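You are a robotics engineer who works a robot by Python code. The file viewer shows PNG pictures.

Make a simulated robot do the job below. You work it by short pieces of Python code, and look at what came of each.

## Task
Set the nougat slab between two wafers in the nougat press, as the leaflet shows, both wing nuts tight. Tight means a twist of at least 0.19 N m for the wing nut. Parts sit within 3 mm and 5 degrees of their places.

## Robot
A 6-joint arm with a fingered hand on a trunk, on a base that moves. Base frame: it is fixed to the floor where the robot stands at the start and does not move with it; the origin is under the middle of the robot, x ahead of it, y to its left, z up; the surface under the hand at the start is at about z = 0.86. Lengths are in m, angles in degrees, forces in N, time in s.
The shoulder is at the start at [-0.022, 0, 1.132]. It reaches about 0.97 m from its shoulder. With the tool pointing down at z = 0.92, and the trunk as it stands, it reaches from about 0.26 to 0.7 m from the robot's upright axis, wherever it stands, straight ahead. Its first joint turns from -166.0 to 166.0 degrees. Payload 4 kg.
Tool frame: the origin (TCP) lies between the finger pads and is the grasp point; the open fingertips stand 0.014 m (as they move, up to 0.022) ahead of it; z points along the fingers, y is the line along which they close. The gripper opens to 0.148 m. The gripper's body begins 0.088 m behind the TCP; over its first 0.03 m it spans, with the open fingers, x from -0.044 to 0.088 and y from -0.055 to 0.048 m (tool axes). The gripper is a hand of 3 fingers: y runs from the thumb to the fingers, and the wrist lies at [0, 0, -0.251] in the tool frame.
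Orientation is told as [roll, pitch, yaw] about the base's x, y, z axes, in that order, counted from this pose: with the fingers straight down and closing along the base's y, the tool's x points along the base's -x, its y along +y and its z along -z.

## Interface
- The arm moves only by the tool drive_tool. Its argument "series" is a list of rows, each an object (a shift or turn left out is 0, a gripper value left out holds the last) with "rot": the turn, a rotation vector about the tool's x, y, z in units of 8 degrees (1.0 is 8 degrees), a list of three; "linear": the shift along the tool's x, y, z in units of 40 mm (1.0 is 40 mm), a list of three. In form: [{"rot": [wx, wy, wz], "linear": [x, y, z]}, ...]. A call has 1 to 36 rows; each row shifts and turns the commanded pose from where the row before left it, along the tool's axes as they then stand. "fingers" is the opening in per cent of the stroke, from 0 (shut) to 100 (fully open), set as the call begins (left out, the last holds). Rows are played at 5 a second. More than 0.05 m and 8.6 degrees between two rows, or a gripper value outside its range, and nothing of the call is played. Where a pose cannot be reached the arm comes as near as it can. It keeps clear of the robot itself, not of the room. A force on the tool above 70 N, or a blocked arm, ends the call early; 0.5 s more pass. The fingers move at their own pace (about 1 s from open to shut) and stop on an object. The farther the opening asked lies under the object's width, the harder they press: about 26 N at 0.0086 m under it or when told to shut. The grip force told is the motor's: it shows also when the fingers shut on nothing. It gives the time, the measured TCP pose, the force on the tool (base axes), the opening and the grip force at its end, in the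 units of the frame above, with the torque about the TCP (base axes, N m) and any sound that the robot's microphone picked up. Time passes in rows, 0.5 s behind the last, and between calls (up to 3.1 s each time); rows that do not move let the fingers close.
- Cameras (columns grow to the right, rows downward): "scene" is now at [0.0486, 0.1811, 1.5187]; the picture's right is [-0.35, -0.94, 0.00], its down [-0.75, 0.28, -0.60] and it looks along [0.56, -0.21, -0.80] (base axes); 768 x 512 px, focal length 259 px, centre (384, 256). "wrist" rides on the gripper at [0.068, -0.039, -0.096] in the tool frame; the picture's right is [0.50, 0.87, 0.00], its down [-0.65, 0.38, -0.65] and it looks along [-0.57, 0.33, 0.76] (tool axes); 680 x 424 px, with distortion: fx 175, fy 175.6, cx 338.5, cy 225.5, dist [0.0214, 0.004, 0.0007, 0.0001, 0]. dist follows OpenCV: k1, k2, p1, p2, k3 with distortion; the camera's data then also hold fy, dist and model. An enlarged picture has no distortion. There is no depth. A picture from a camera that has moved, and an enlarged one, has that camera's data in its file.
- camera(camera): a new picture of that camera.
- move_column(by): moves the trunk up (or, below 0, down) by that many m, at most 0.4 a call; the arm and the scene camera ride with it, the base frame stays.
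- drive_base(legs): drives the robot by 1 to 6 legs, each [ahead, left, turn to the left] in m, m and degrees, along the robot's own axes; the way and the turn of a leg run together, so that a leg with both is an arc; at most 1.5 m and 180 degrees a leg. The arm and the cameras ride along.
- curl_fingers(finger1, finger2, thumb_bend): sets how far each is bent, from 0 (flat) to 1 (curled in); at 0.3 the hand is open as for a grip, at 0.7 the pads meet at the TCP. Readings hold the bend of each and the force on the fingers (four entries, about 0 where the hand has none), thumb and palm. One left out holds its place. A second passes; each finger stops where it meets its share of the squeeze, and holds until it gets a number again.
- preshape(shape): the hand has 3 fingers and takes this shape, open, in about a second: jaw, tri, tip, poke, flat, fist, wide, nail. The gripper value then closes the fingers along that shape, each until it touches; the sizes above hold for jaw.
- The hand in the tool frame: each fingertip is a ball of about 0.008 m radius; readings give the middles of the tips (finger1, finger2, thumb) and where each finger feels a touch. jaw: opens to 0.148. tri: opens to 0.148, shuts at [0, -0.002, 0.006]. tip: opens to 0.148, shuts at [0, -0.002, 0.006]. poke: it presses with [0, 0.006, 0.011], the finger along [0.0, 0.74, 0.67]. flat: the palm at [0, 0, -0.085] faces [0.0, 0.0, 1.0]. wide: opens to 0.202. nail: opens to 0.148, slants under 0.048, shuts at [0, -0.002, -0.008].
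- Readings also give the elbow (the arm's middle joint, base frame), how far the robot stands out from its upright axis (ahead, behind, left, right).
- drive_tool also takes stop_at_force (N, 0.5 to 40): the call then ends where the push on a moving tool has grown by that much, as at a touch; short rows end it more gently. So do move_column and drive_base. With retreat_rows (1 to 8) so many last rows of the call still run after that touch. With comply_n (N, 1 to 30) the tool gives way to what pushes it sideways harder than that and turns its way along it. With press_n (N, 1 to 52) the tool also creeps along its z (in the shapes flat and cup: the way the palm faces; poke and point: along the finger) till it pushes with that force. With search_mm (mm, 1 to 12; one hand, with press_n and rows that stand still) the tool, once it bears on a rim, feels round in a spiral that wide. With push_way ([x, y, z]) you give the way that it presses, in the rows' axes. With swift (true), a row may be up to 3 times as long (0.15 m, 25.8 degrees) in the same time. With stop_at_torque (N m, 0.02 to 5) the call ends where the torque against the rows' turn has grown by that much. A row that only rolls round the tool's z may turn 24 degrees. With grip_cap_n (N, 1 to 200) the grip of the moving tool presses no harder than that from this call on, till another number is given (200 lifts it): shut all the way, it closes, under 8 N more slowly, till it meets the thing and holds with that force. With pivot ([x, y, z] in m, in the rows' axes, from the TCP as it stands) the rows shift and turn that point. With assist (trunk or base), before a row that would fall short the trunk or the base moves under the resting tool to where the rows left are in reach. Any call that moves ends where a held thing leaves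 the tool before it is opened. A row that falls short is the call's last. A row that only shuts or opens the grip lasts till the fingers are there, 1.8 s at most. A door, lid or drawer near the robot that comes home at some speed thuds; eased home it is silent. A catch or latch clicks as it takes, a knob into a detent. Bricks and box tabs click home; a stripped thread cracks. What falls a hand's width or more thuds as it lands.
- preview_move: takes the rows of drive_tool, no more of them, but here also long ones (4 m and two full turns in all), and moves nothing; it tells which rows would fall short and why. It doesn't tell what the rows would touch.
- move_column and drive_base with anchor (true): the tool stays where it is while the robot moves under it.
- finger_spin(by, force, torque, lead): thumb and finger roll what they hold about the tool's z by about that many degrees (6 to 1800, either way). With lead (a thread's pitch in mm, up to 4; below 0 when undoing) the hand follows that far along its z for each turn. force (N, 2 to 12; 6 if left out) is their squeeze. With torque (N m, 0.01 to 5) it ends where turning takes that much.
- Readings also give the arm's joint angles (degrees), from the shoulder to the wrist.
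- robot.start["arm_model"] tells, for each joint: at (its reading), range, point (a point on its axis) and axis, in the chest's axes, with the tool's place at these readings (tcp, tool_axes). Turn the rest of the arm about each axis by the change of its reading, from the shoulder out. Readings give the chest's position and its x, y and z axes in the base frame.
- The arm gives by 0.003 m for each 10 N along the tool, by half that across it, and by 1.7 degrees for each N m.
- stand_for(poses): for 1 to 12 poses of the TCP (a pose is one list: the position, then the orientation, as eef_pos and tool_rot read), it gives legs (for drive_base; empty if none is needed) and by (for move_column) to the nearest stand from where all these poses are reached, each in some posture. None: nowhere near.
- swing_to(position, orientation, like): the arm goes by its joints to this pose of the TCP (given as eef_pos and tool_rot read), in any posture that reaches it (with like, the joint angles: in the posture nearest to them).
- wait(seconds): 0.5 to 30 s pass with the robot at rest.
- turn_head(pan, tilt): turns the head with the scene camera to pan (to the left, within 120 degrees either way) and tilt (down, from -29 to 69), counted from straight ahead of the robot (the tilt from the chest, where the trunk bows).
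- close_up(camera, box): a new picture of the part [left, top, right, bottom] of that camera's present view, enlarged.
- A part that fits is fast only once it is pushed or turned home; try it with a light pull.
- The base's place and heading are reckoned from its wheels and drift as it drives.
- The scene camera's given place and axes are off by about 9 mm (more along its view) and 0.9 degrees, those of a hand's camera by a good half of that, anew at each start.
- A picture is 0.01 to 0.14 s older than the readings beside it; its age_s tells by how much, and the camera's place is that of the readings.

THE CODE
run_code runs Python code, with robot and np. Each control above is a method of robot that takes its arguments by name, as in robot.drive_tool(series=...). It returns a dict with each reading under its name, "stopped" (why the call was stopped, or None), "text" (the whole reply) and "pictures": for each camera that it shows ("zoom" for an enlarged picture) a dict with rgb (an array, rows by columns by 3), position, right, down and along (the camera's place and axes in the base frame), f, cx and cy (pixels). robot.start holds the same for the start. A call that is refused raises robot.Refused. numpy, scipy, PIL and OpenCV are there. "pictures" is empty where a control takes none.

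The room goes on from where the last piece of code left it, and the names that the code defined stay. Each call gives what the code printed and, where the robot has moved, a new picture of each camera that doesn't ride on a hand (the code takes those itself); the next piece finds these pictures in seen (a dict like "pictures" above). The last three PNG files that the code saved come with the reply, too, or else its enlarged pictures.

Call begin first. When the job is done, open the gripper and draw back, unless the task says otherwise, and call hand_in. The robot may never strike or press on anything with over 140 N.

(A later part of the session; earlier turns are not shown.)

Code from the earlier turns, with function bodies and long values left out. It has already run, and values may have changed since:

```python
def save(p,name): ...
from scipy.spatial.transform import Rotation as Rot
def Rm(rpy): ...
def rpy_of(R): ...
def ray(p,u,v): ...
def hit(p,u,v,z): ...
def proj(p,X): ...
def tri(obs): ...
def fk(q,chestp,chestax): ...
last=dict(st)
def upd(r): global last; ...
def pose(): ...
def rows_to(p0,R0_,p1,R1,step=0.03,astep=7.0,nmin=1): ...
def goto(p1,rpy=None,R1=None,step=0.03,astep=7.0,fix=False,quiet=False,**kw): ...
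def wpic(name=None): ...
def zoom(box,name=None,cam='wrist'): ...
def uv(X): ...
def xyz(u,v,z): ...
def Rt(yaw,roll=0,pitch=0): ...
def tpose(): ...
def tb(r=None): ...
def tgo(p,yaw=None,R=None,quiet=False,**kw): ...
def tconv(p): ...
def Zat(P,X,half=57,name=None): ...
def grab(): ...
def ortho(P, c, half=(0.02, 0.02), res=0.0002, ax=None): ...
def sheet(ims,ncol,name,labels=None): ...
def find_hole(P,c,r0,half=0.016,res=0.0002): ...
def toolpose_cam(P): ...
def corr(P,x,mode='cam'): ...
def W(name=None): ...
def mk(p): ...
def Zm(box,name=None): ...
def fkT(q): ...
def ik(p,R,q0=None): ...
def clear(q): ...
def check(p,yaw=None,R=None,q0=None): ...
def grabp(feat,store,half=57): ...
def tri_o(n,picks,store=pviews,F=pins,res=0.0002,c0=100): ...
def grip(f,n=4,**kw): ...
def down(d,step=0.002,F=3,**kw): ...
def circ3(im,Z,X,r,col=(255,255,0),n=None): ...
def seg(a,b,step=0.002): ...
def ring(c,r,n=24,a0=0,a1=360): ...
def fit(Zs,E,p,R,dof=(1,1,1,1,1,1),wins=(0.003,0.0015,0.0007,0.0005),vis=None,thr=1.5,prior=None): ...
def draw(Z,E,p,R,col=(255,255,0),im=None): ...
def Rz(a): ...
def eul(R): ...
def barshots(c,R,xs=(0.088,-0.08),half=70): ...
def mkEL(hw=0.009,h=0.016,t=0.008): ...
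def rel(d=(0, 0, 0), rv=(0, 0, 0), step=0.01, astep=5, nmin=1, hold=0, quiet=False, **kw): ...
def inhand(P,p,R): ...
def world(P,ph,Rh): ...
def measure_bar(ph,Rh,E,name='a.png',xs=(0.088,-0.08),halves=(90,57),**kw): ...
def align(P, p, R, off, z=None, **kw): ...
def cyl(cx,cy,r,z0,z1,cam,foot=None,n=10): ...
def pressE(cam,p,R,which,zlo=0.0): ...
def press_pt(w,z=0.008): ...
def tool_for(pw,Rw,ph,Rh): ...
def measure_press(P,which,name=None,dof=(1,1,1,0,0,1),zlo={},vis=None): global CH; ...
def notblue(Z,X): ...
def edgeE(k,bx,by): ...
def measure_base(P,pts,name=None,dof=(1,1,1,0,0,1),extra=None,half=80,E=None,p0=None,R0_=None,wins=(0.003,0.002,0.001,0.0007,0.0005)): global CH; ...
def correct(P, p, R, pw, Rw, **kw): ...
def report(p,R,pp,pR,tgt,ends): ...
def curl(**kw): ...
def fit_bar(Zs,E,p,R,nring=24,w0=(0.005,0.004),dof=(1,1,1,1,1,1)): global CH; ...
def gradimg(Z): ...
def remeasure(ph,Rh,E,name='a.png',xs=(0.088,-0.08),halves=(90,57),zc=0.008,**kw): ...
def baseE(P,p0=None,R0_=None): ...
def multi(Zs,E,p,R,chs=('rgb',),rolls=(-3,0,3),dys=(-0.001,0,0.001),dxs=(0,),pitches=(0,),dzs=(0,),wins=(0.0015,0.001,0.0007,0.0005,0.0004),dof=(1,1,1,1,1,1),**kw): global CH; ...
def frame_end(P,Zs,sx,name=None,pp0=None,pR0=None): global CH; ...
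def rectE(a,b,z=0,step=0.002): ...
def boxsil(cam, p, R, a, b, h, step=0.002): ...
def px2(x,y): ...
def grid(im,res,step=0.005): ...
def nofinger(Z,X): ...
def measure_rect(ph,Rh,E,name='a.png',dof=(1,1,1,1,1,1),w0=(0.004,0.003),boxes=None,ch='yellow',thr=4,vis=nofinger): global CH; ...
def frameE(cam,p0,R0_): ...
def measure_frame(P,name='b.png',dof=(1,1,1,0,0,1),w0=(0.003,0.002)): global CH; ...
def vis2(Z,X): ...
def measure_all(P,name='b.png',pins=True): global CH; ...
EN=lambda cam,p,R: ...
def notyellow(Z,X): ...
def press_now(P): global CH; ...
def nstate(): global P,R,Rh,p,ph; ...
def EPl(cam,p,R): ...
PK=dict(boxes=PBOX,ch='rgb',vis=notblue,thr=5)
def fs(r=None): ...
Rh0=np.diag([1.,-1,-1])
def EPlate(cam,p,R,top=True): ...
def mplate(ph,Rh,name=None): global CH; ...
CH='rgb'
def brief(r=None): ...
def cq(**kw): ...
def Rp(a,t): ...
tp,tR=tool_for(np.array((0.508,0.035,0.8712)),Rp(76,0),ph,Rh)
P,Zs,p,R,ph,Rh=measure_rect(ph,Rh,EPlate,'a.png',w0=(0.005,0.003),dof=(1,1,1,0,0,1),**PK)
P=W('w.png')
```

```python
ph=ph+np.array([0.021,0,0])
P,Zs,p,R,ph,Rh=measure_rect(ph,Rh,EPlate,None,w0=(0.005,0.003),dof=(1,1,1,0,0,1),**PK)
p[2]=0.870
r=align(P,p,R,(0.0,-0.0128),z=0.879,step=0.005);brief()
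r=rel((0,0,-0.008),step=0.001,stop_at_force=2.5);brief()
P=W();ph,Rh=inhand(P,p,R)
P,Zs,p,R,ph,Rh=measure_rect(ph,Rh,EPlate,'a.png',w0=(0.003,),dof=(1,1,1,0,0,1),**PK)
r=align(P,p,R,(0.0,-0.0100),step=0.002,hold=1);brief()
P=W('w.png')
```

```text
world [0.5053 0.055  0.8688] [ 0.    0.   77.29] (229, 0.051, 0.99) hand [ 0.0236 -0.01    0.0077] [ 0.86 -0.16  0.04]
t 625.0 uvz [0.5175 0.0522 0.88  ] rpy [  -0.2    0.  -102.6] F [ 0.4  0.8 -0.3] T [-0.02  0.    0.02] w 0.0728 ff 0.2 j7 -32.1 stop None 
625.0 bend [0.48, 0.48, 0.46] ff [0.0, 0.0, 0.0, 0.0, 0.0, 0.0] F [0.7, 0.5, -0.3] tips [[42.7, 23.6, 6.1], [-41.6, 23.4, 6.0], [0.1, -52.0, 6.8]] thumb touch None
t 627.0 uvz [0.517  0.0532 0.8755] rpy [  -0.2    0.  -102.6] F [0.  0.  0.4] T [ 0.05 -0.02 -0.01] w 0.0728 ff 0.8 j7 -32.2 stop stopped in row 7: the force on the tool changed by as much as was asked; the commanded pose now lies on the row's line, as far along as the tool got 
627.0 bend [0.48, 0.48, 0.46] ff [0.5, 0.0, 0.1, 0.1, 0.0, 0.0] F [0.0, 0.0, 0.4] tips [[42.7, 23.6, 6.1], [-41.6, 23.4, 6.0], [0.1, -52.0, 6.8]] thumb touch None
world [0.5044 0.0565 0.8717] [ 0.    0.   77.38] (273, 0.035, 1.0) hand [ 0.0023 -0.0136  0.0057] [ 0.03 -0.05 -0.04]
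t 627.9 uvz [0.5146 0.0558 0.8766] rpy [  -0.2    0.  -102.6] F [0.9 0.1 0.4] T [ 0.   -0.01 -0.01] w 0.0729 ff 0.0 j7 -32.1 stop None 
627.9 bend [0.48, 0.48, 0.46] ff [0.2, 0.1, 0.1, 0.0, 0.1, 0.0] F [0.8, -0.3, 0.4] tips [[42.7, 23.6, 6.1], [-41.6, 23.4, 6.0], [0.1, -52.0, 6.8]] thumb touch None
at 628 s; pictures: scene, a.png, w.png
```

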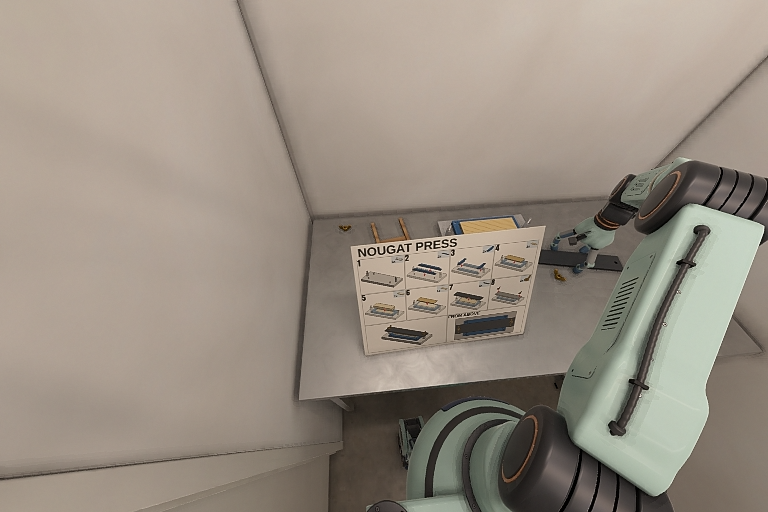

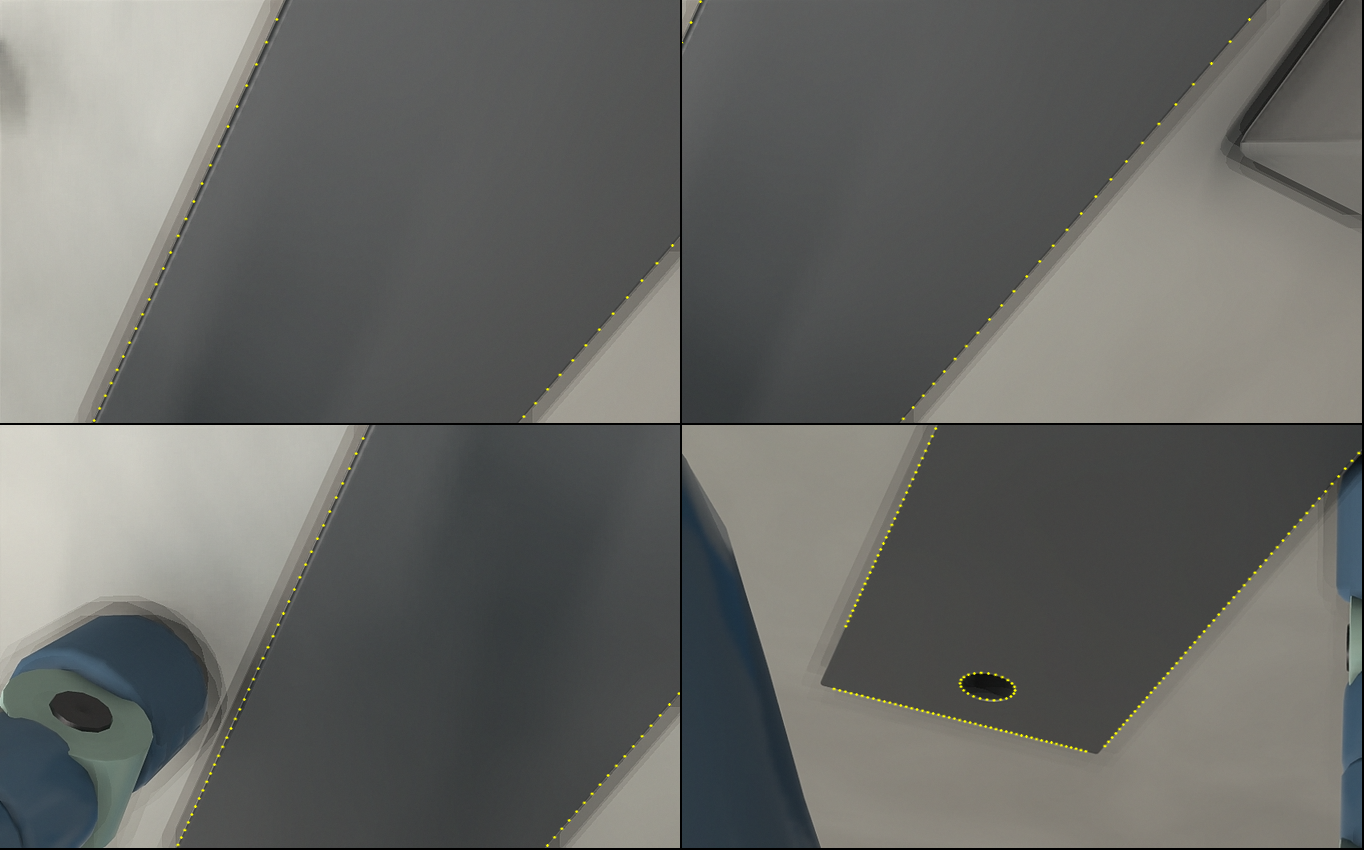

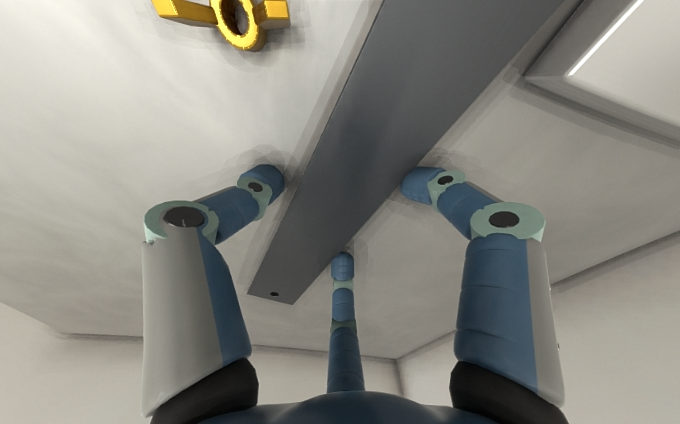

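```python
for i in range(5):
    r=rel((0,0,-0.0006),step=0.001,hold=1,quiet=True);brief()
    if r['finger forces'][0]+r['finger forces'][1]>1.2: break
for b in (0.49,0.505,0.52,0.535,0.545): cq(thumb_bend=b)
ph=np.array([0.0,-0.004,0.005]);Rh=Rh0.copy()
P,Zs,p,R,ph,Rh=mplate(ph,Rh)
d=np.array([0.493,0.002,0])-p;d[2]=0
r=rel(d,step=0.005,hold=1);brief()
P,Zs,p,R,ph,Rh=mplate(ph,Rh,'a.png')
P=W('w.png')
```

```text
628.4 bend [0.48, 0.48, 0.46] ff [0.1, 0.0, 0.1, 0.1, 0.1, 0.1] F [1.1, -0.8, -0.2] tips [[42.7, 23.6, 6.1], [-41.6, 23.4, 6.0], [0.1, -52.0, 6.8]] thumb touch None
628.9 bend [0.48, 0.48, 0.46] ff [1.5, 0.3, 0.1, 0.0, 0.0, 0.1] F [-0.2, -0.1, 1.5] tips [[42.7, 23.6, 6.1], [-41.6, 23.4, 6.0], [0.1, -52.0, 6.8]] thumb touch None
629.8 bend [0.48, 0.48, 0.49] ff [1.6, 0.6, 0.0, 0.0, 0.0, 0.0] F [0.2, -0.3, 2.0] tips [[42.7, 23.6, 6.1], [-41.6, 23.4, 6.0], [-0.6, -47.3, 6.1]] thumb touch None
630.7 bend [0.48, 0.48, 0.5] ff [1.7, 0.6, 0.0, 0.0, 0.2, 0.0] F [0.8, 0.2, 1.2] tips [[42.7, 23.6, 6.1], [-41.6, 23.4, 6.0], [-0.4, -43.7, 6.2]] thumb touch None
631.6 bend [0.48, 0.48, 0.53] ff [3.3, 2.4, 0.0, 0.0, 5.1, 0.1] F [-1.7, 2.0, 2.1] tips [[42.3, 26.3, 6.1], [-41.3, 26.3, 6.0], [-0.1, -39.5, 6.5]] thumb touch [-0.0003, -0.0354, 0.0056]
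632.5 bend [0.47, 0.47, 0.52] ff [4.0, 3.3, 0.0, 0.1, 5.3, 0.0] F [-1.5, 1.8, 1.8] tips [[42.3, 26.3, 6.1], [-41.3, 26.3, 6.0], [-0.1, -39.5, 6.5]] thumb touch [-0.0001, -0.034, 0.0059]
633.4 bend [0.47, 0.47, 0.55] ff [4.1, 3.8, 0.0, 0.0, 9.5, 0.0] F [-2.6, 1.5, 2.5] tips [[43.6, 28.3, 5.9], [-41.8, 28.1, 5.1], [-0.1, -36.3, 7.0]] thumb touch [0.0006, -0.0318, 0.007]
t 633.4 world [0.5089 0.0518 0.8694] [-0.04 -0.88 77.98] (238, 0.069, 0.85) hand [-4.03 -4.41  5.45] [-0.32  0.87 -0.62]
t 635.9 uvz [0.4982 0.0077 0.8764] rpy [  -0.2    0.  -102.6] F [0.1 1.5 2.7] T [ 0.04 -0.    0.02] w 0.0644 ff 5.4 j7 -36.0 stop None 
635.9 bend [0.46, 0.48, 0.52] ff [3.0, 2.9, 0.0, 0.0, 4.7, 0.1] F [0.7, 1.3, 2.7] tips [[43.8, 26.8, 7.0], [-40.6, 27.0, 6.4], [0.3, -39.4, 4.5]] thumb touch [-0.0001, -0.0337, 0.0056]
t 635.9 world [0.4935 0.0077 0.869 ] [-0.3  -0.51 77.71] (264, 0.038, 0.9) hand [-1.66 -6.29  6.11] [-0.35  0.45 -0.37]
at 636 s; pictures: scene, a.png, w.png
```

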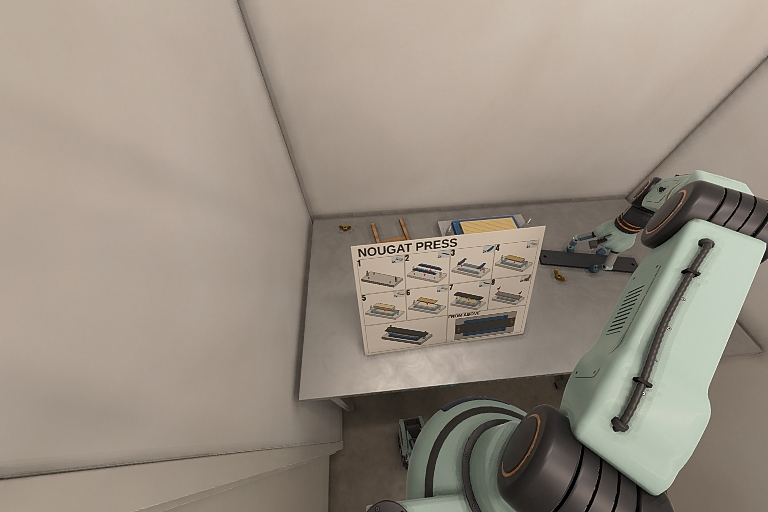

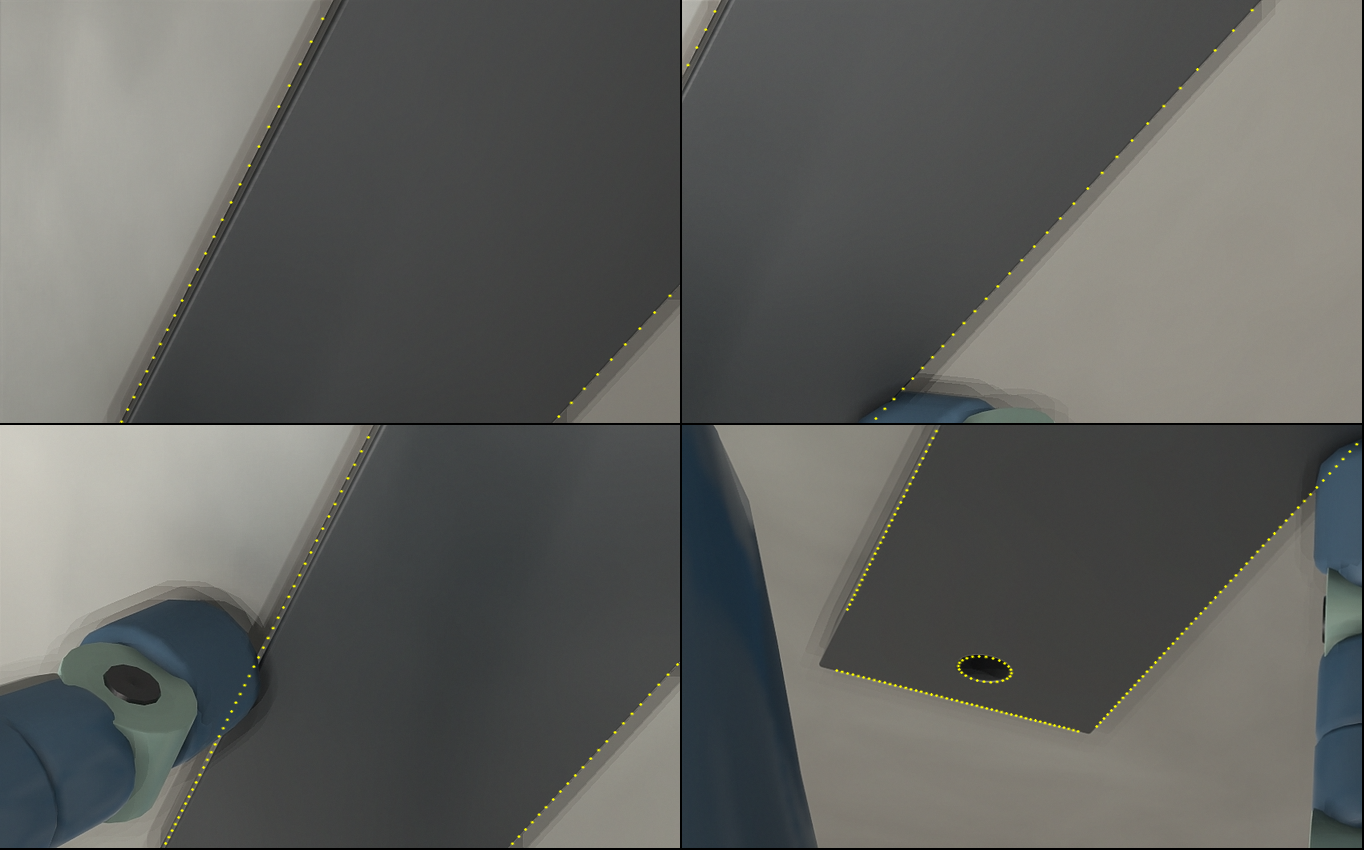

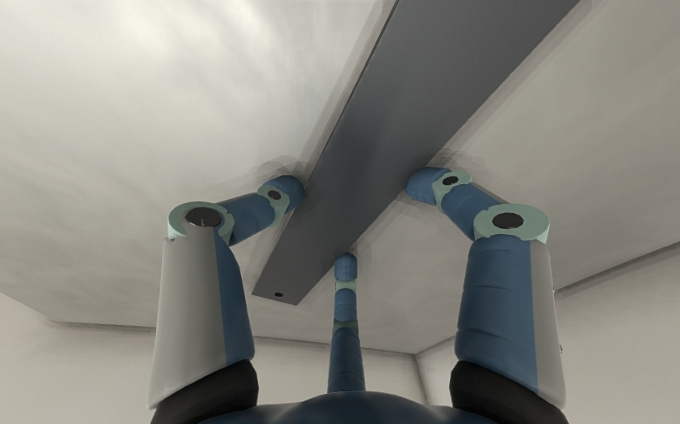

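```python
cq(thumb_bend=0.54)
r=rel((-0.004,-0.003,0),(0,0,-10),step=0.004,astep=1.2,hold=1,grip_cap_n=15);brief()
P,Zs,p,R,ph,Rh=mplate(np.array([0,-0.005,0.006]),Rh0)
a=np.degrees(np.arctan2(R[1,0],R[0,0]))
d=np.array([0.4846,0.021,0])-p;d[2]=0
r=rel(d,(0,0,55-a),step=0.004,astep=1.2,hold=1);brief()
P,Zs,p,R,ph,Rh=mplate(ph,Rh,'a.png')
P=W('w.png')
```

```text
636.9 bend [0.46, 0.47, 0.55] ff [4.4, 3.4, 0.0, 0.0, 7.6, 0.0] F [-0.7, 1.9, 3.2] tips [[45.2, 28.1, 5.2], [-40.6, 27.7, 4.9], [0.1, -38.1, 6.6]] thumb touch [0.0001, -0.033, 0.0071]
t 639.3 uvz [0.4953 0.0044 0.8744] rpy [   0.     0.  -112.4] F [0.4 0.4 1.8] T [0.06 0.02 0.2 ] w 0.0637 ff 4.2 j7 -26.7 stop None 
639.3 bend [0.47, 0.47, 0.54] ff [1.0, 3.7, 0.0, 0.0, 4.1, 0.1] F [0.5, 0.2, 1.8] tips [[43.1, 26.1, 6.1], [-41.1, 29.3, 5.8], [-0.7, -39.4, 5.8]] thumb touch [0.0004, -0.0336, 0.0089]
t 639.3 world [ 0.4877 -0.0004  0.8699] [ 0.64 -1.41 69.23] (179, 0.142, 0.73) hand [-6.14 -6.65  5.66] [ 0.68  1.35 -1.68]
t 642.4 uvz [0.4906 0.0233 0.8741] rpy [   0.1    0.  -126.8] F [-3.2 -2.1  2.5] T [-0.03 -0.08  0.26] w 0.0631 ff 5.7 j7 -11.7 stop None 
642.4 bend [0.47, 0.46, 0.53] ff [1.7, 4.4, 0.0, 0.0, 5.4, 0.0] F [-3.8, -0.5, 2.5] tips [[43.1, 26.1, 6.1], [-44.6, 28.5, 5.6], [-0.7, -39.4, 5.8]] thumb touch [-0.0001, -0.0329, 0.0064]
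t 642.4 world [0.4845 0.0252 0.8714] [ 0.52 -0.68 55.46] (185, 0.085, 0.81) hand [-2.83 -7.14  3.89] [ 0.76  0.65 -2.23]
at 642 s; pictures: scene, a.png, w.png
```

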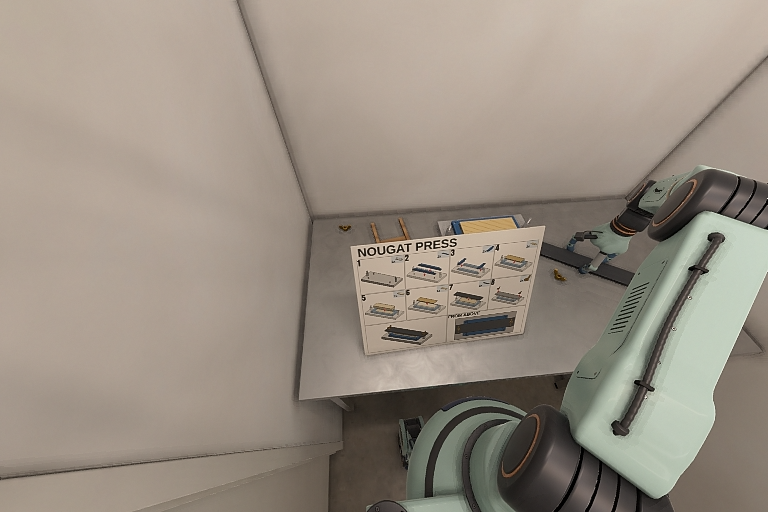

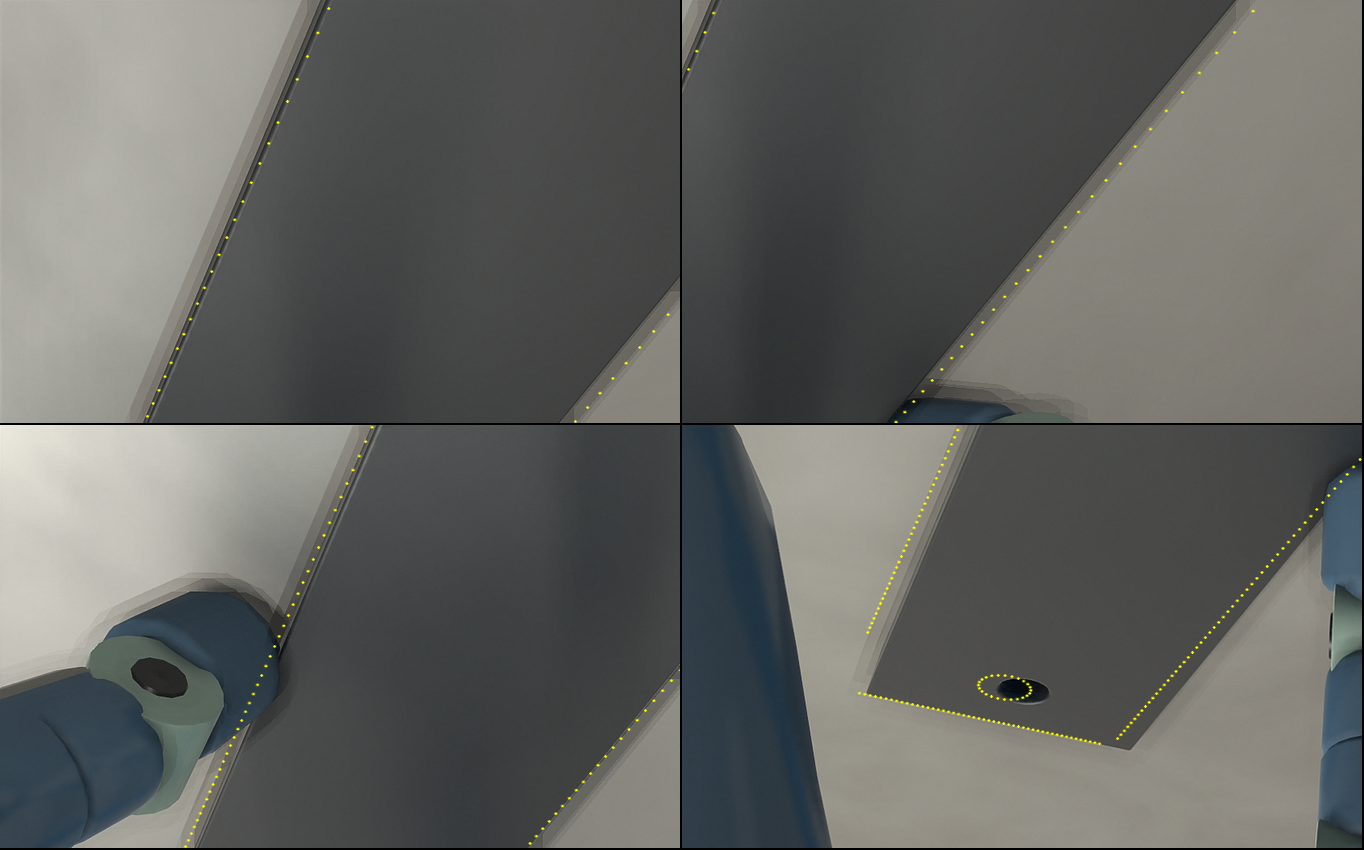

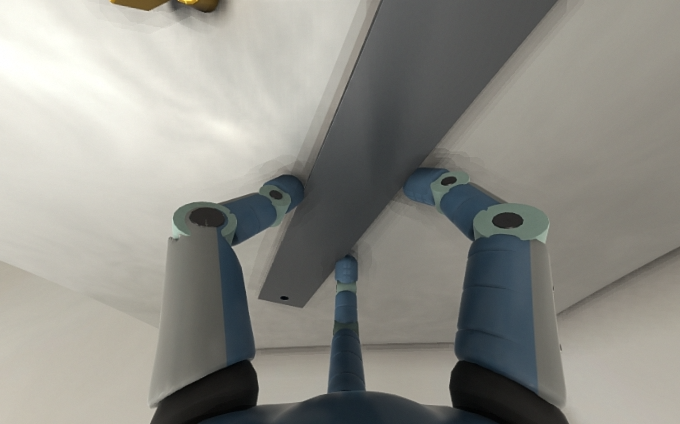

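```python
def mflat(ph,Rh,name=None):
    # plate lying flat: coarse search, then fine
    global CH
    P=W();p,R=world(P,ph,Rh);a=np.degrees(np.arctan2(R[1,0],R[0,0]));R=Rz(a)
    Zs=[Zat(P,p+R@np.array(x),h) for x,h in PK['boxes']];CH='rgb';best=None
    for dx in (0,-0.004,0.004):
      for da in (0,-1.5,1.5):
        for dy in (0,-0.002,0.002):
            p0=p+R@np.array([dx,dy,0]);R0=Rz(a+da)
            try: p1,R1,q=fit(Zs,EPlate(P['position'],p0,R0),p0,R0,dof=(1,1,1,0,0,1),wins=(0.002,0.001,0.0006),vis=notblue,thr=5)
            except Exception: continue
            sc=q[0]*q[2]
            if best is None or sc>best[0]: best=(sc,p1,R1,q)
    _,p,R,q=best;ph,Rh=inhand(P,p,R)
    print('world',p,eul(R),q,'hand',(ph*1000).round(2),eul(Rh@Rh0))
    if name: sheet([draw(Z,EPlate(P['position'],p,R),p,R) for Z in Zs],2,name)
    return P,Zs,p,R,ph,Rh
cq(thumb_bend=0.49)
r=rel((0,0,0.002),(0,0,2.5),step=0.002,hold=1);r=grip(55,n=3);cq(thumb_bend=0.47)
P=W();ph,Rh=inhand(P,np.array([0.485,0.026,0.870]),Rz(56.7))
P,Zs,p,R,ph,Rh=mflat(ph,Rh,'a.png')
r=align(P,p,R,(0.0,-0.0100),step=0.002,hold=1);brief()
for i in range(8):
    r=rel((0,0,-0.0006),step=0.001,hold=1,quiet=True);brief()
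    if r['finger forces'][0]+r['finger forces'][1]>1.5 and r['ft_force'][2]>1: break
P=W('w.png')
```

```text
643.7 bend [0.47, 0.47, 0.49] ff [1.1, 1.9, 0.0, 0.0, 0.0, 0.1] F [0.5, -2.7, 2.9] tips [[43.1, 26.1, 6.1], [-44.1, 25.8, 6.3], [-0.4, -47.1, 6.1]] thumb touch None
t 644.4 uvz [0.4909 0.0255 0.8758] rpy [   0.1    0.1 -124.4] F [ 0.4 -1.6  0.1] T [ 0.   -0.01  0.03] w 0.0699 ff 0.4 j7 -13.9 stop None 
646.3 bend [0.48, 0.48, 0.47] ff [0.7, 0.6, 0.1, 0.1, 0.0, 0.0] F [0.3, -0.8, 0.1] tips [[41.9, 24.9, 5.7], [-42.0, 23.9, 5.0], [0.1, -50.0, 6.3]] thumb touch None
world [0.4827 0.0246 0.8682] [ 0.    0.   55.19] (272, 0.048, 0.99) hand [-5.34 -9.12  7.4 ] [ 0.23 -0.13  0.23]
t 647.3 uvz [0.4907 0.0202 0.877 ] rpy [  -0.2   -0.2 -124.6] F [ 0.8 -0.4  0.1] T [ 0.   -0.01  0.  ] w 0.0702 ff 0.3 j7 -13.9 stop None 
647.3 bend [0.48, 0.48, 0.47] ff [0.6, 0.5, 0.0, 0.0, 0.1, 0.1] F [0.6, -0.7, 0.1] tips [[41.8, 23.5, 5.5], [-41.6, 24.3, 6.5], [0.1, -50.0, 6.3]] thumb touch None
647.7 bend [0.48, 0.48, 0.47] ff [0.6, 0.6, 0.1, 0.1, 0.0, 0.0] F [1.7, -1.1, 0.4] tips [[41.8, 23.5, 5.5], [-41.6, 24.3, 6.5], [0.1, -50.0, 6.3]] thumb touch None
648.2 bend [0.48, 0.48, 0.47] ff [0.7, 0.4, 0.0, 0.0, 0.0, 0.1] F [0.2, -0.7, 1.1] tips [[41.8, 23.5, 5.5], [-41.6, 24.3, 6.5], [0.1, -50.0, 6.3]] thumb touch None
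649.2 bend [0.48, 0.49, 0.47] ff [1.0, 0.5, 0.0, 0.0, 0.1, 0.1] F [1.1, -1.1, 0.8] tips [[41.8, 23.5, 5.5], [-41.6, 24.3, 6.5], [0.1, -50.0, 6.3]] thumb touch None
649.7 bend [0.48, 0.49, 0.47] ff [0.9, 0.7, 0.0, 0.0, 0.0, 0.0] F [1.0, -1.0, 0.0] tips [[41.8, 23.5, 5.5], [-41.6, 24.3, 6.5], [0.1, -50.0, 6.3]] thumb touch None
650.6 bend [0.48, 0.49, 0.47] ff [1.0, 0.6, 0.0, 0.0, 0.1, 0.0] F [0.8, 0.1, 1.4] tips [[41.8, 23.5, 5.5], [-41.6, 24.3, 6.5], [0.1, -50.0, 6.3]] thumb touch None
at 651 s; pictures: scene, a.png, w.png
```

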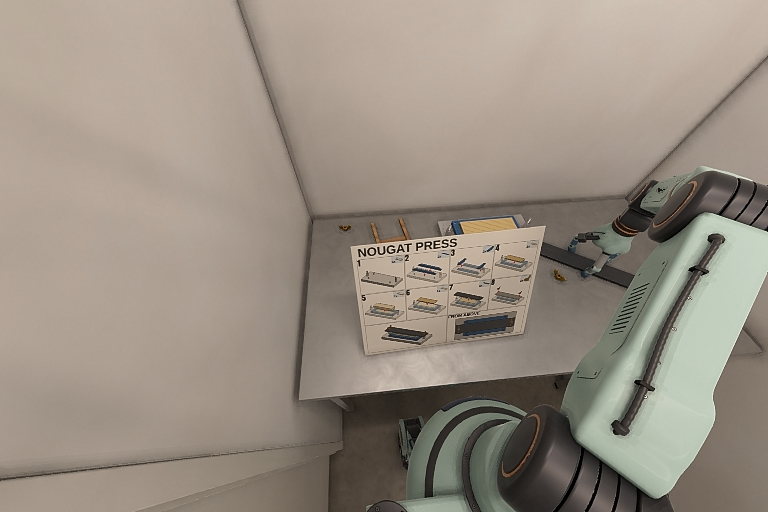

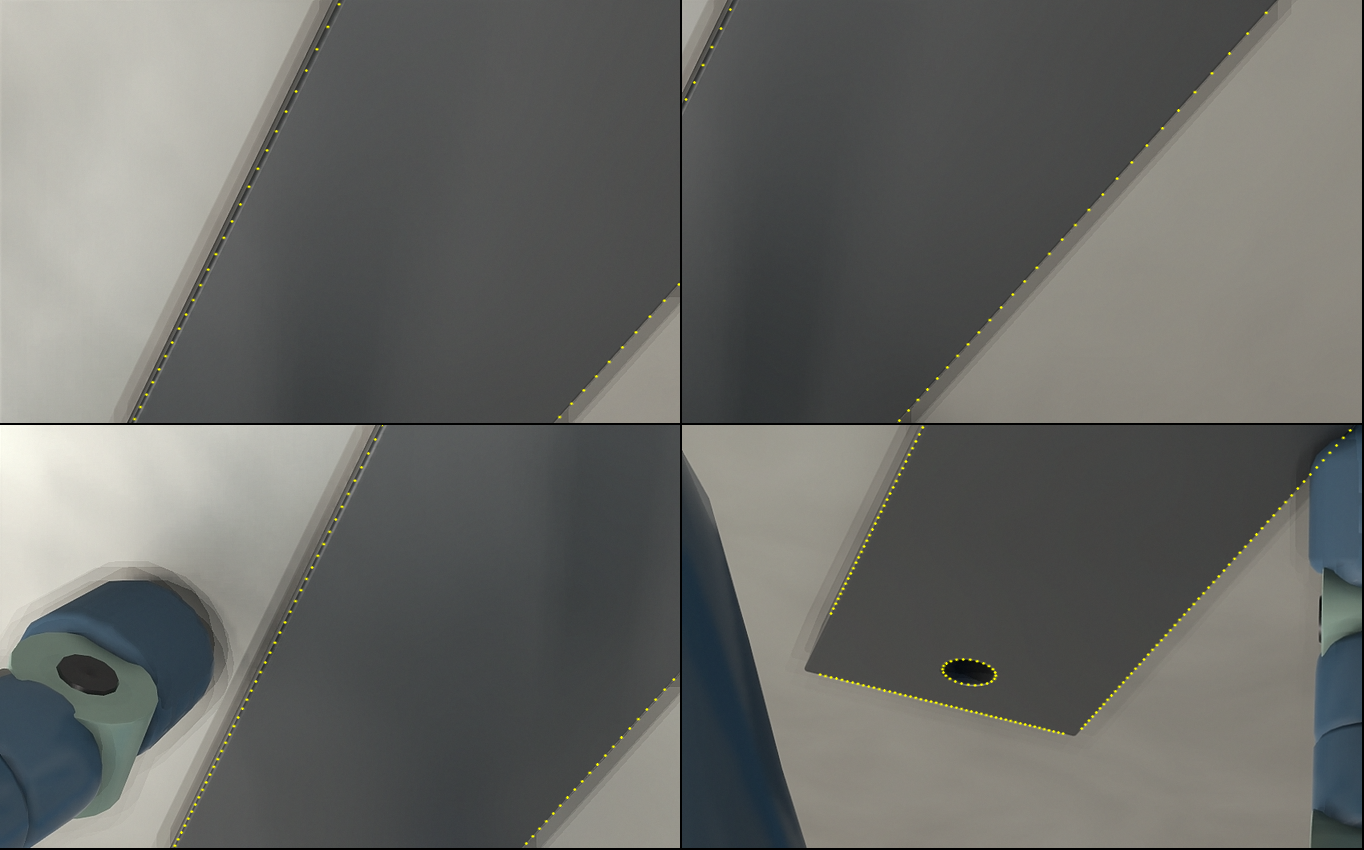

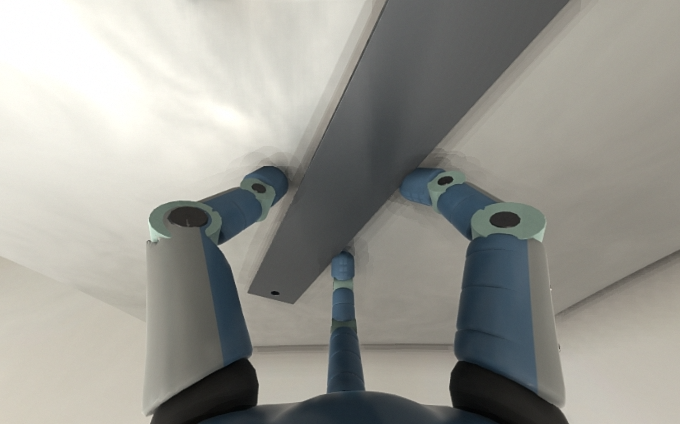

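```python
tb(last);fs()
for i in range(6):
    t=last.get('touch')
    if t and t[0] and t[1] and min(t[0][2],t[1][2])>0.010 and last['ft_force'][2]>1.5: break
    r=rel((0,0,-0.0006),step=0.001,hold=1);fs()
for b in (0.49,0.505,0.52,0.535,0.55): cq(thumb_bend=b)
ph=np.array([0.0,-0.0035,0.005]);Rh=Rh0.copy()
P,Zs,p,R,ph,Rh=mplate(ph,Rh)
r=rel((-0.001,-0.0015,0.005),step=0.002,hold=3);brief()
P,Zs,p,R,ph,Rh=mplate(ph+[0,0,0.0005],Rh,'a.png')
```

```text
t 650.6 uvz [0.4893 0.0207 0.8752] rpy [  -0.2   -0.1 -124.6] F [0.7 0.4 1.4] T [-0.   -0.02  0.02] w 0.0702 ff 0.2 j7 -14.0 stop stopped in row 2: the held thing left the tool; the commanded pose is now the measured one 
F [0.8, 0.1, 1.4] fing [1.0, 0.6, 0.0, 0.0, 0.1, 0.0] [[0.0416, 0.0213, 0.0105], [-0.0406, 0.0168, 0.0063], None] [[0.0418, 0.0235, 0.0055], [-0.0416, 0.0243, 0.0065], [0.0001, -0.05, 0.0063]]
t 651.1 uvz [0.4894 0.0206 0.8752] rpy [  -0.2   -0.1 -124.6] F [ 0.  -0.3  1.6] T [ 0.   -0.03  0.04] w 0.07 ff 1.1 j7 -14.0 stop None 
F [-0.1, -0.3, 1.6] fing [1.0, 0.6, 0.0, 0.1, 0.1, 0.0] [[0.0424, 0.021, 0.01], [-0.0408, 0.0163, 0.0052], None] [[0.0418, 0.0235, 0.0055], [-0.0416, 0.0243, 0.0065], [0.0001, -0.05, 0.0063]]
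t 652.0 uvz [0.4896 0.0206 0.8752] rpy [  -0.2   -0.1 -124.6] F [ 0.9 -0.7 -0.4] T [-0.   -0.07 -0.02] w 0.0702 ff 0.7 j7 -14.0 stop stopped in row 2: the held thing left the tool; the commanded pose is now the measured one 
F [0.5, -1.0, -0.4] fing [0.9, 0.4, 0.1, 0.1, 0.0, 0.1] [[0.042, 0.0214, 0.0104], [-0.04, 0.0163, 0.0056], None] [[0.0418, 0.0235, 0.0055], [-0.0416, 0.0243, 0.0065], [0.0001, -0.05, 0.0063]]
t 652.5 uvz [0.4899 0.0205 0.8751] rpy [  -0.1   -0.1 -124.6] F [0.4 0.5 2.5] T [-0.   -0.07  0.02] w 0.0698 ff 2.0 j7 -14.0 stop None 
F [0.6, 0.3, 2.5] fing [2.0, 0.9, 0.1, 0.0, 0.0, 0.0] [[0.0419, 0.0231, 0.0128], [-0.0412, 0.0227, 0.0122], None] [[0.0418, 0.0235, 0.0055], [-0.0416, 0.0243, 0.0065], [0.0001, -0.05, 0.0063]]
653.4 bend [0.48, 0.49, 0.49] ff [1.9, 1.0, 0.1, 0.1, 0.0, 0.0] F [1.1, -1.4, 1.6] tips [[41.8, 23.5, 5.5], [-41.6, 24.3, 6.5], [-0.5, -47.1, 5.8]] thumb touch None
654.3 bend [0.48, 0.49, 0.5] ff [2.0, 1.0, 0.1, 0.0, 0.0, 0.0] F [1.1, -0.9, 1.8] tips [[41.8, 23.5, 5.5], [-41.6, 24.3, 6.5], [0.2, -46.1, 6.3]] thumb touch None
655.6 bend [0.48, 0.48, 0.51] ff [3.1, 1.8, 0.0, 0.1, 1.5, 0.0] F [-0.4, 0.4, 3.1] tips [[42.2, 24.9, 7.0], [-41.0, 23.6, 6.0], [0.4, -42.9, 5.7]] thumb touch [-0.0001, -0.036, 0.0069]
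656.5 bend [0.48, 0.48, 0.55] ff [3.0, 2.7, 0.0, 0.0, 8.3, 0.0] F [-2.1, 1.8, 3.1] tips [[42.5, 27.0, 6.4], [-42.1, 25.8, 5.7], [0.4, -38.8, 7.4]] thumb touch [-0.0003, -0.0347, 0.0081]
657.4 bend [0.47, 0.47, 0.54] ff [6.9, 5.4, 0.0, 0.0, 10.5, 0.1] F [-0.7, 1.8, 1.8] tips [[42.4, 28.1, 5.9], [-43.1, 27.5, 6.7], [0.3, -36.8, 4.7]] thumb touch [-0.0002, -0.0316, 0.0049]
t 657.4 world [0.4867 0.026  0.8706] [-0.07  0.04 55.39] (249, 0.027, 0.99) hand [ 2.83 -4.94  5.05] [0.01 0.09 0.06]
t 658.7 uvz [0.4889 0.0162 0.8776] rpy [  -0.2   -0.2 -124.5] F [ 0.4  0.2 -3.9] T [-0.05 -0.    0.02] w 0.0626 ff 9.0 j7 -14.0 stop None 
658.7 bend [0.47, 0.47, 0.54] ff [4.6, 4.9, 0.1, 0.0, 9.4, 0.0] F [0.4, 0.0, -3.9] tips [[41.6, 29.4, 6.6], [-41.8, 28.4, 6.8], [0.5, -36.0, 4.8]] thumb touch [0.0001, -0.0303, 0.0046]
t 658.7 world [0.4882 0.0208 0.8726] [ 1.03  0.24 55.26] (246, 0.032, 0.98) hand [ 2.51 -3.75  5.63] [ 0.81 -0.04  0.18]
at 659 s; pictures: scene, a.png
```

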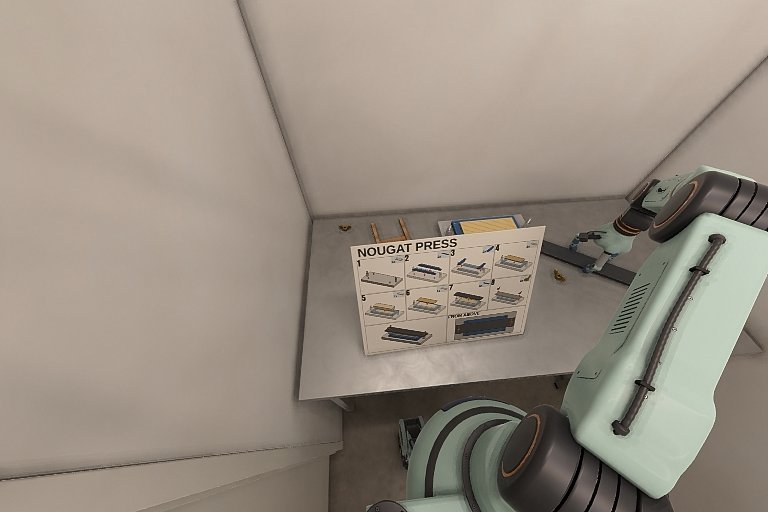

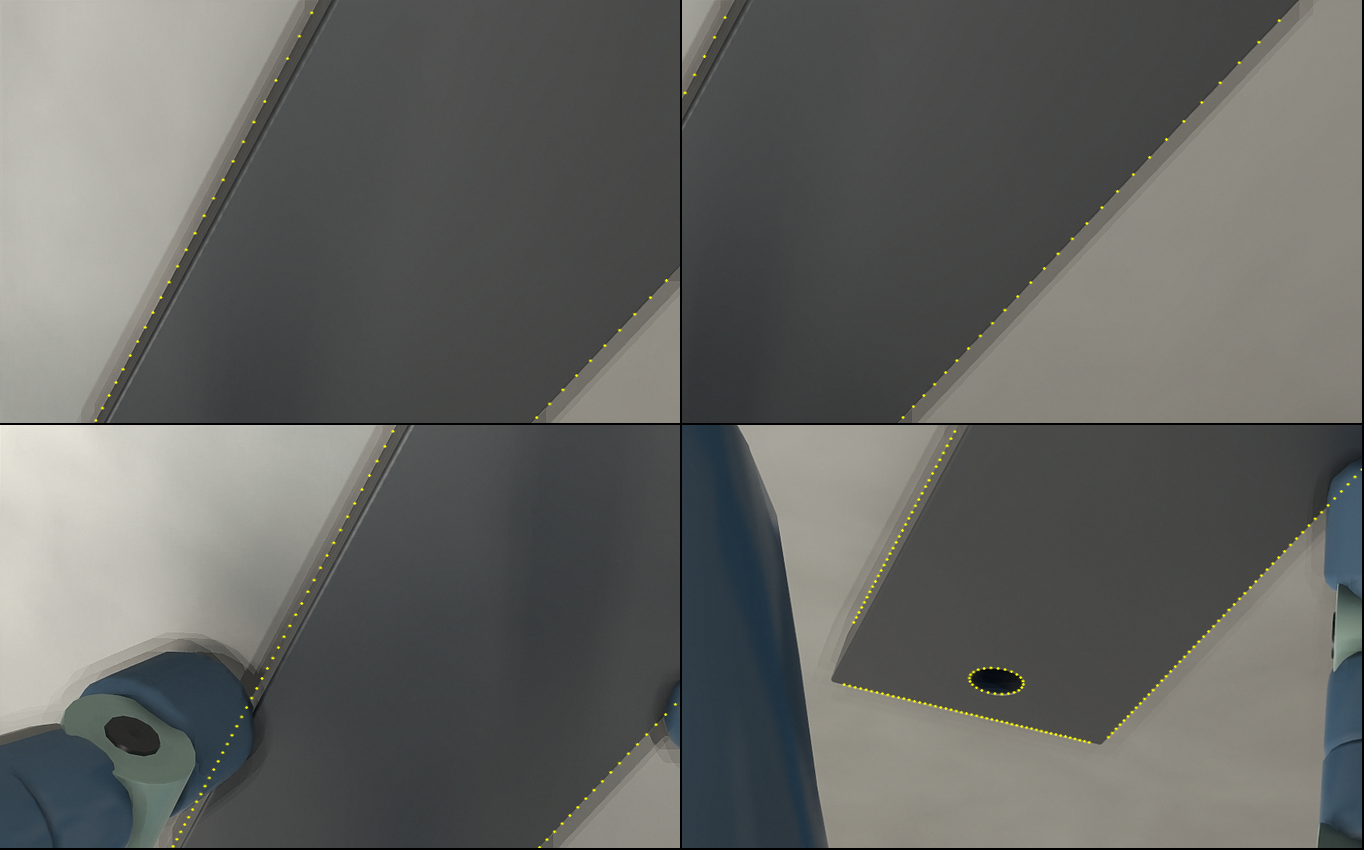

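```python
tp,tR=tool_for(np.array((0.487,0.022,0.888)),Rp(55,5.3),ph,Rh);r=tgo(tp,R=tR,step=0.003,astep=1);brief()
P,Zs,p,R,ph,Rh=mplate(ph,Rh)
print('left end bottom',p+R@[0.1465,0,-0.01],'right end bottom',p+R@[-0.1465,0,-0.01])
if not r['stopped'] and (p+R@[0.1465,0,-0.01])[2]>0.887:
    r=rel(np.array([0.502,0.047,p[2]])-p,step=0.004,hold=0);brief()
    P,Zs,p,R,ph,Rh=mplate(ph,Rh)
    r=rel((0,0,-0.009),step=0.0015,stop_at_force=3.5);brief()
    P,Zs,p,R,ph,Rh=mplate(ph,Rh,'a.png')
P=W('w.png')
```

```text
t 660.2 uvz [0.4879 0.0199 0.893 ] rpy [   0.7    5.3 -125.1] F [ 0.3 -0.2 -3.9] T [-0.05  0.03 -0.01] w 0.0626 ff 9.4 j7 -19.5 stop None 
660.2 bend [0.47, 0.47, 0.54] ff [4.6, 4.8, 0.0, 0.1, 9.3, 0.0] F [0.2, -0.3, -3.9] tips [[41.6, 29.4, 6.6], [-41.8, 28.4, 6.8], [0.5, -36.0, 4.8]] thumb touch [0.0004, -0.03, 0.0049]
t 660.2 world [0.4873 0.0229 0.8888] [ 0.23 -5.21 54.8 ] (242, 0.018, 1.0) hand [ 2.42 -3.7   5.69] [ 0.9  -0.05  0.2 ]
left end bottom [0.5719 0.1429 0.8922] right end bottom [ 0.4037 -0.0956  0.8656]
t 662.2 uvz [0.5022 0.0432 0.8954] rpy [   0.7    5.3 -125. ] F [ 0.3 -0.6 -4.3] T [-0.03  0.02  0.01] w 0.0626 ff 9.1 j7 -17.4 stop None 
662.2 bend [0.47, 0.47, 0.54] ff [4.6, 4.6, 0.0, 0.0, 9.4, 0.0] F [0.0, -0.7, -4.3] tips [[41.6, 29.4, 6.6], [-41.8, 28.4, 6.8], [0.5, -36.0, 4.8]] thumb touch [-0.0004, -0.0304, 0.0052]
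t 662.2 world [0.5029 0.0465 0.8901] [ 0.18 -5.24 54.77] (236, 0.017, 0.99) hand [ 2.54 -3.7   5.72] [ 0.95 -0.09  0.2 ]
t 664.7 uvz [0.5042 0.044  0.8881] rpy [   0.7    5.3 -125. ] F [-0.   0.1 -1.6] T [-0.04 -0.01  0.01] w 0.0626 ff 8.7 j7 -17.4 stop stopped in row 7: the force on the tool changed by as much as was asked; the commanded pose now lies on the row's line, as far along as the tool got 
664.7 bend [0.47, 0.47, 0.55] ff [4.5, 4.7, 0.0, 0.1, 9.4, 0.1] F [0.0, 0.1, -1.6] tips [[41.6, 29.4, 6.6], [-41.8, 28.4, 6.8], [0.5, -36.0, 4.8]] thumb touch [-0.0011, -0.0304, 0.0053]
t 664.7 world [0.5031 0.0475 0.8823] [ 0.05 -4.99 54.79] (232, 0.018, 1.0) hand [ 2.51 -3.58  5.53] [ 0.8  -0.32  0.26]
at 665 s; pictures: scene, a.png, w.png
```

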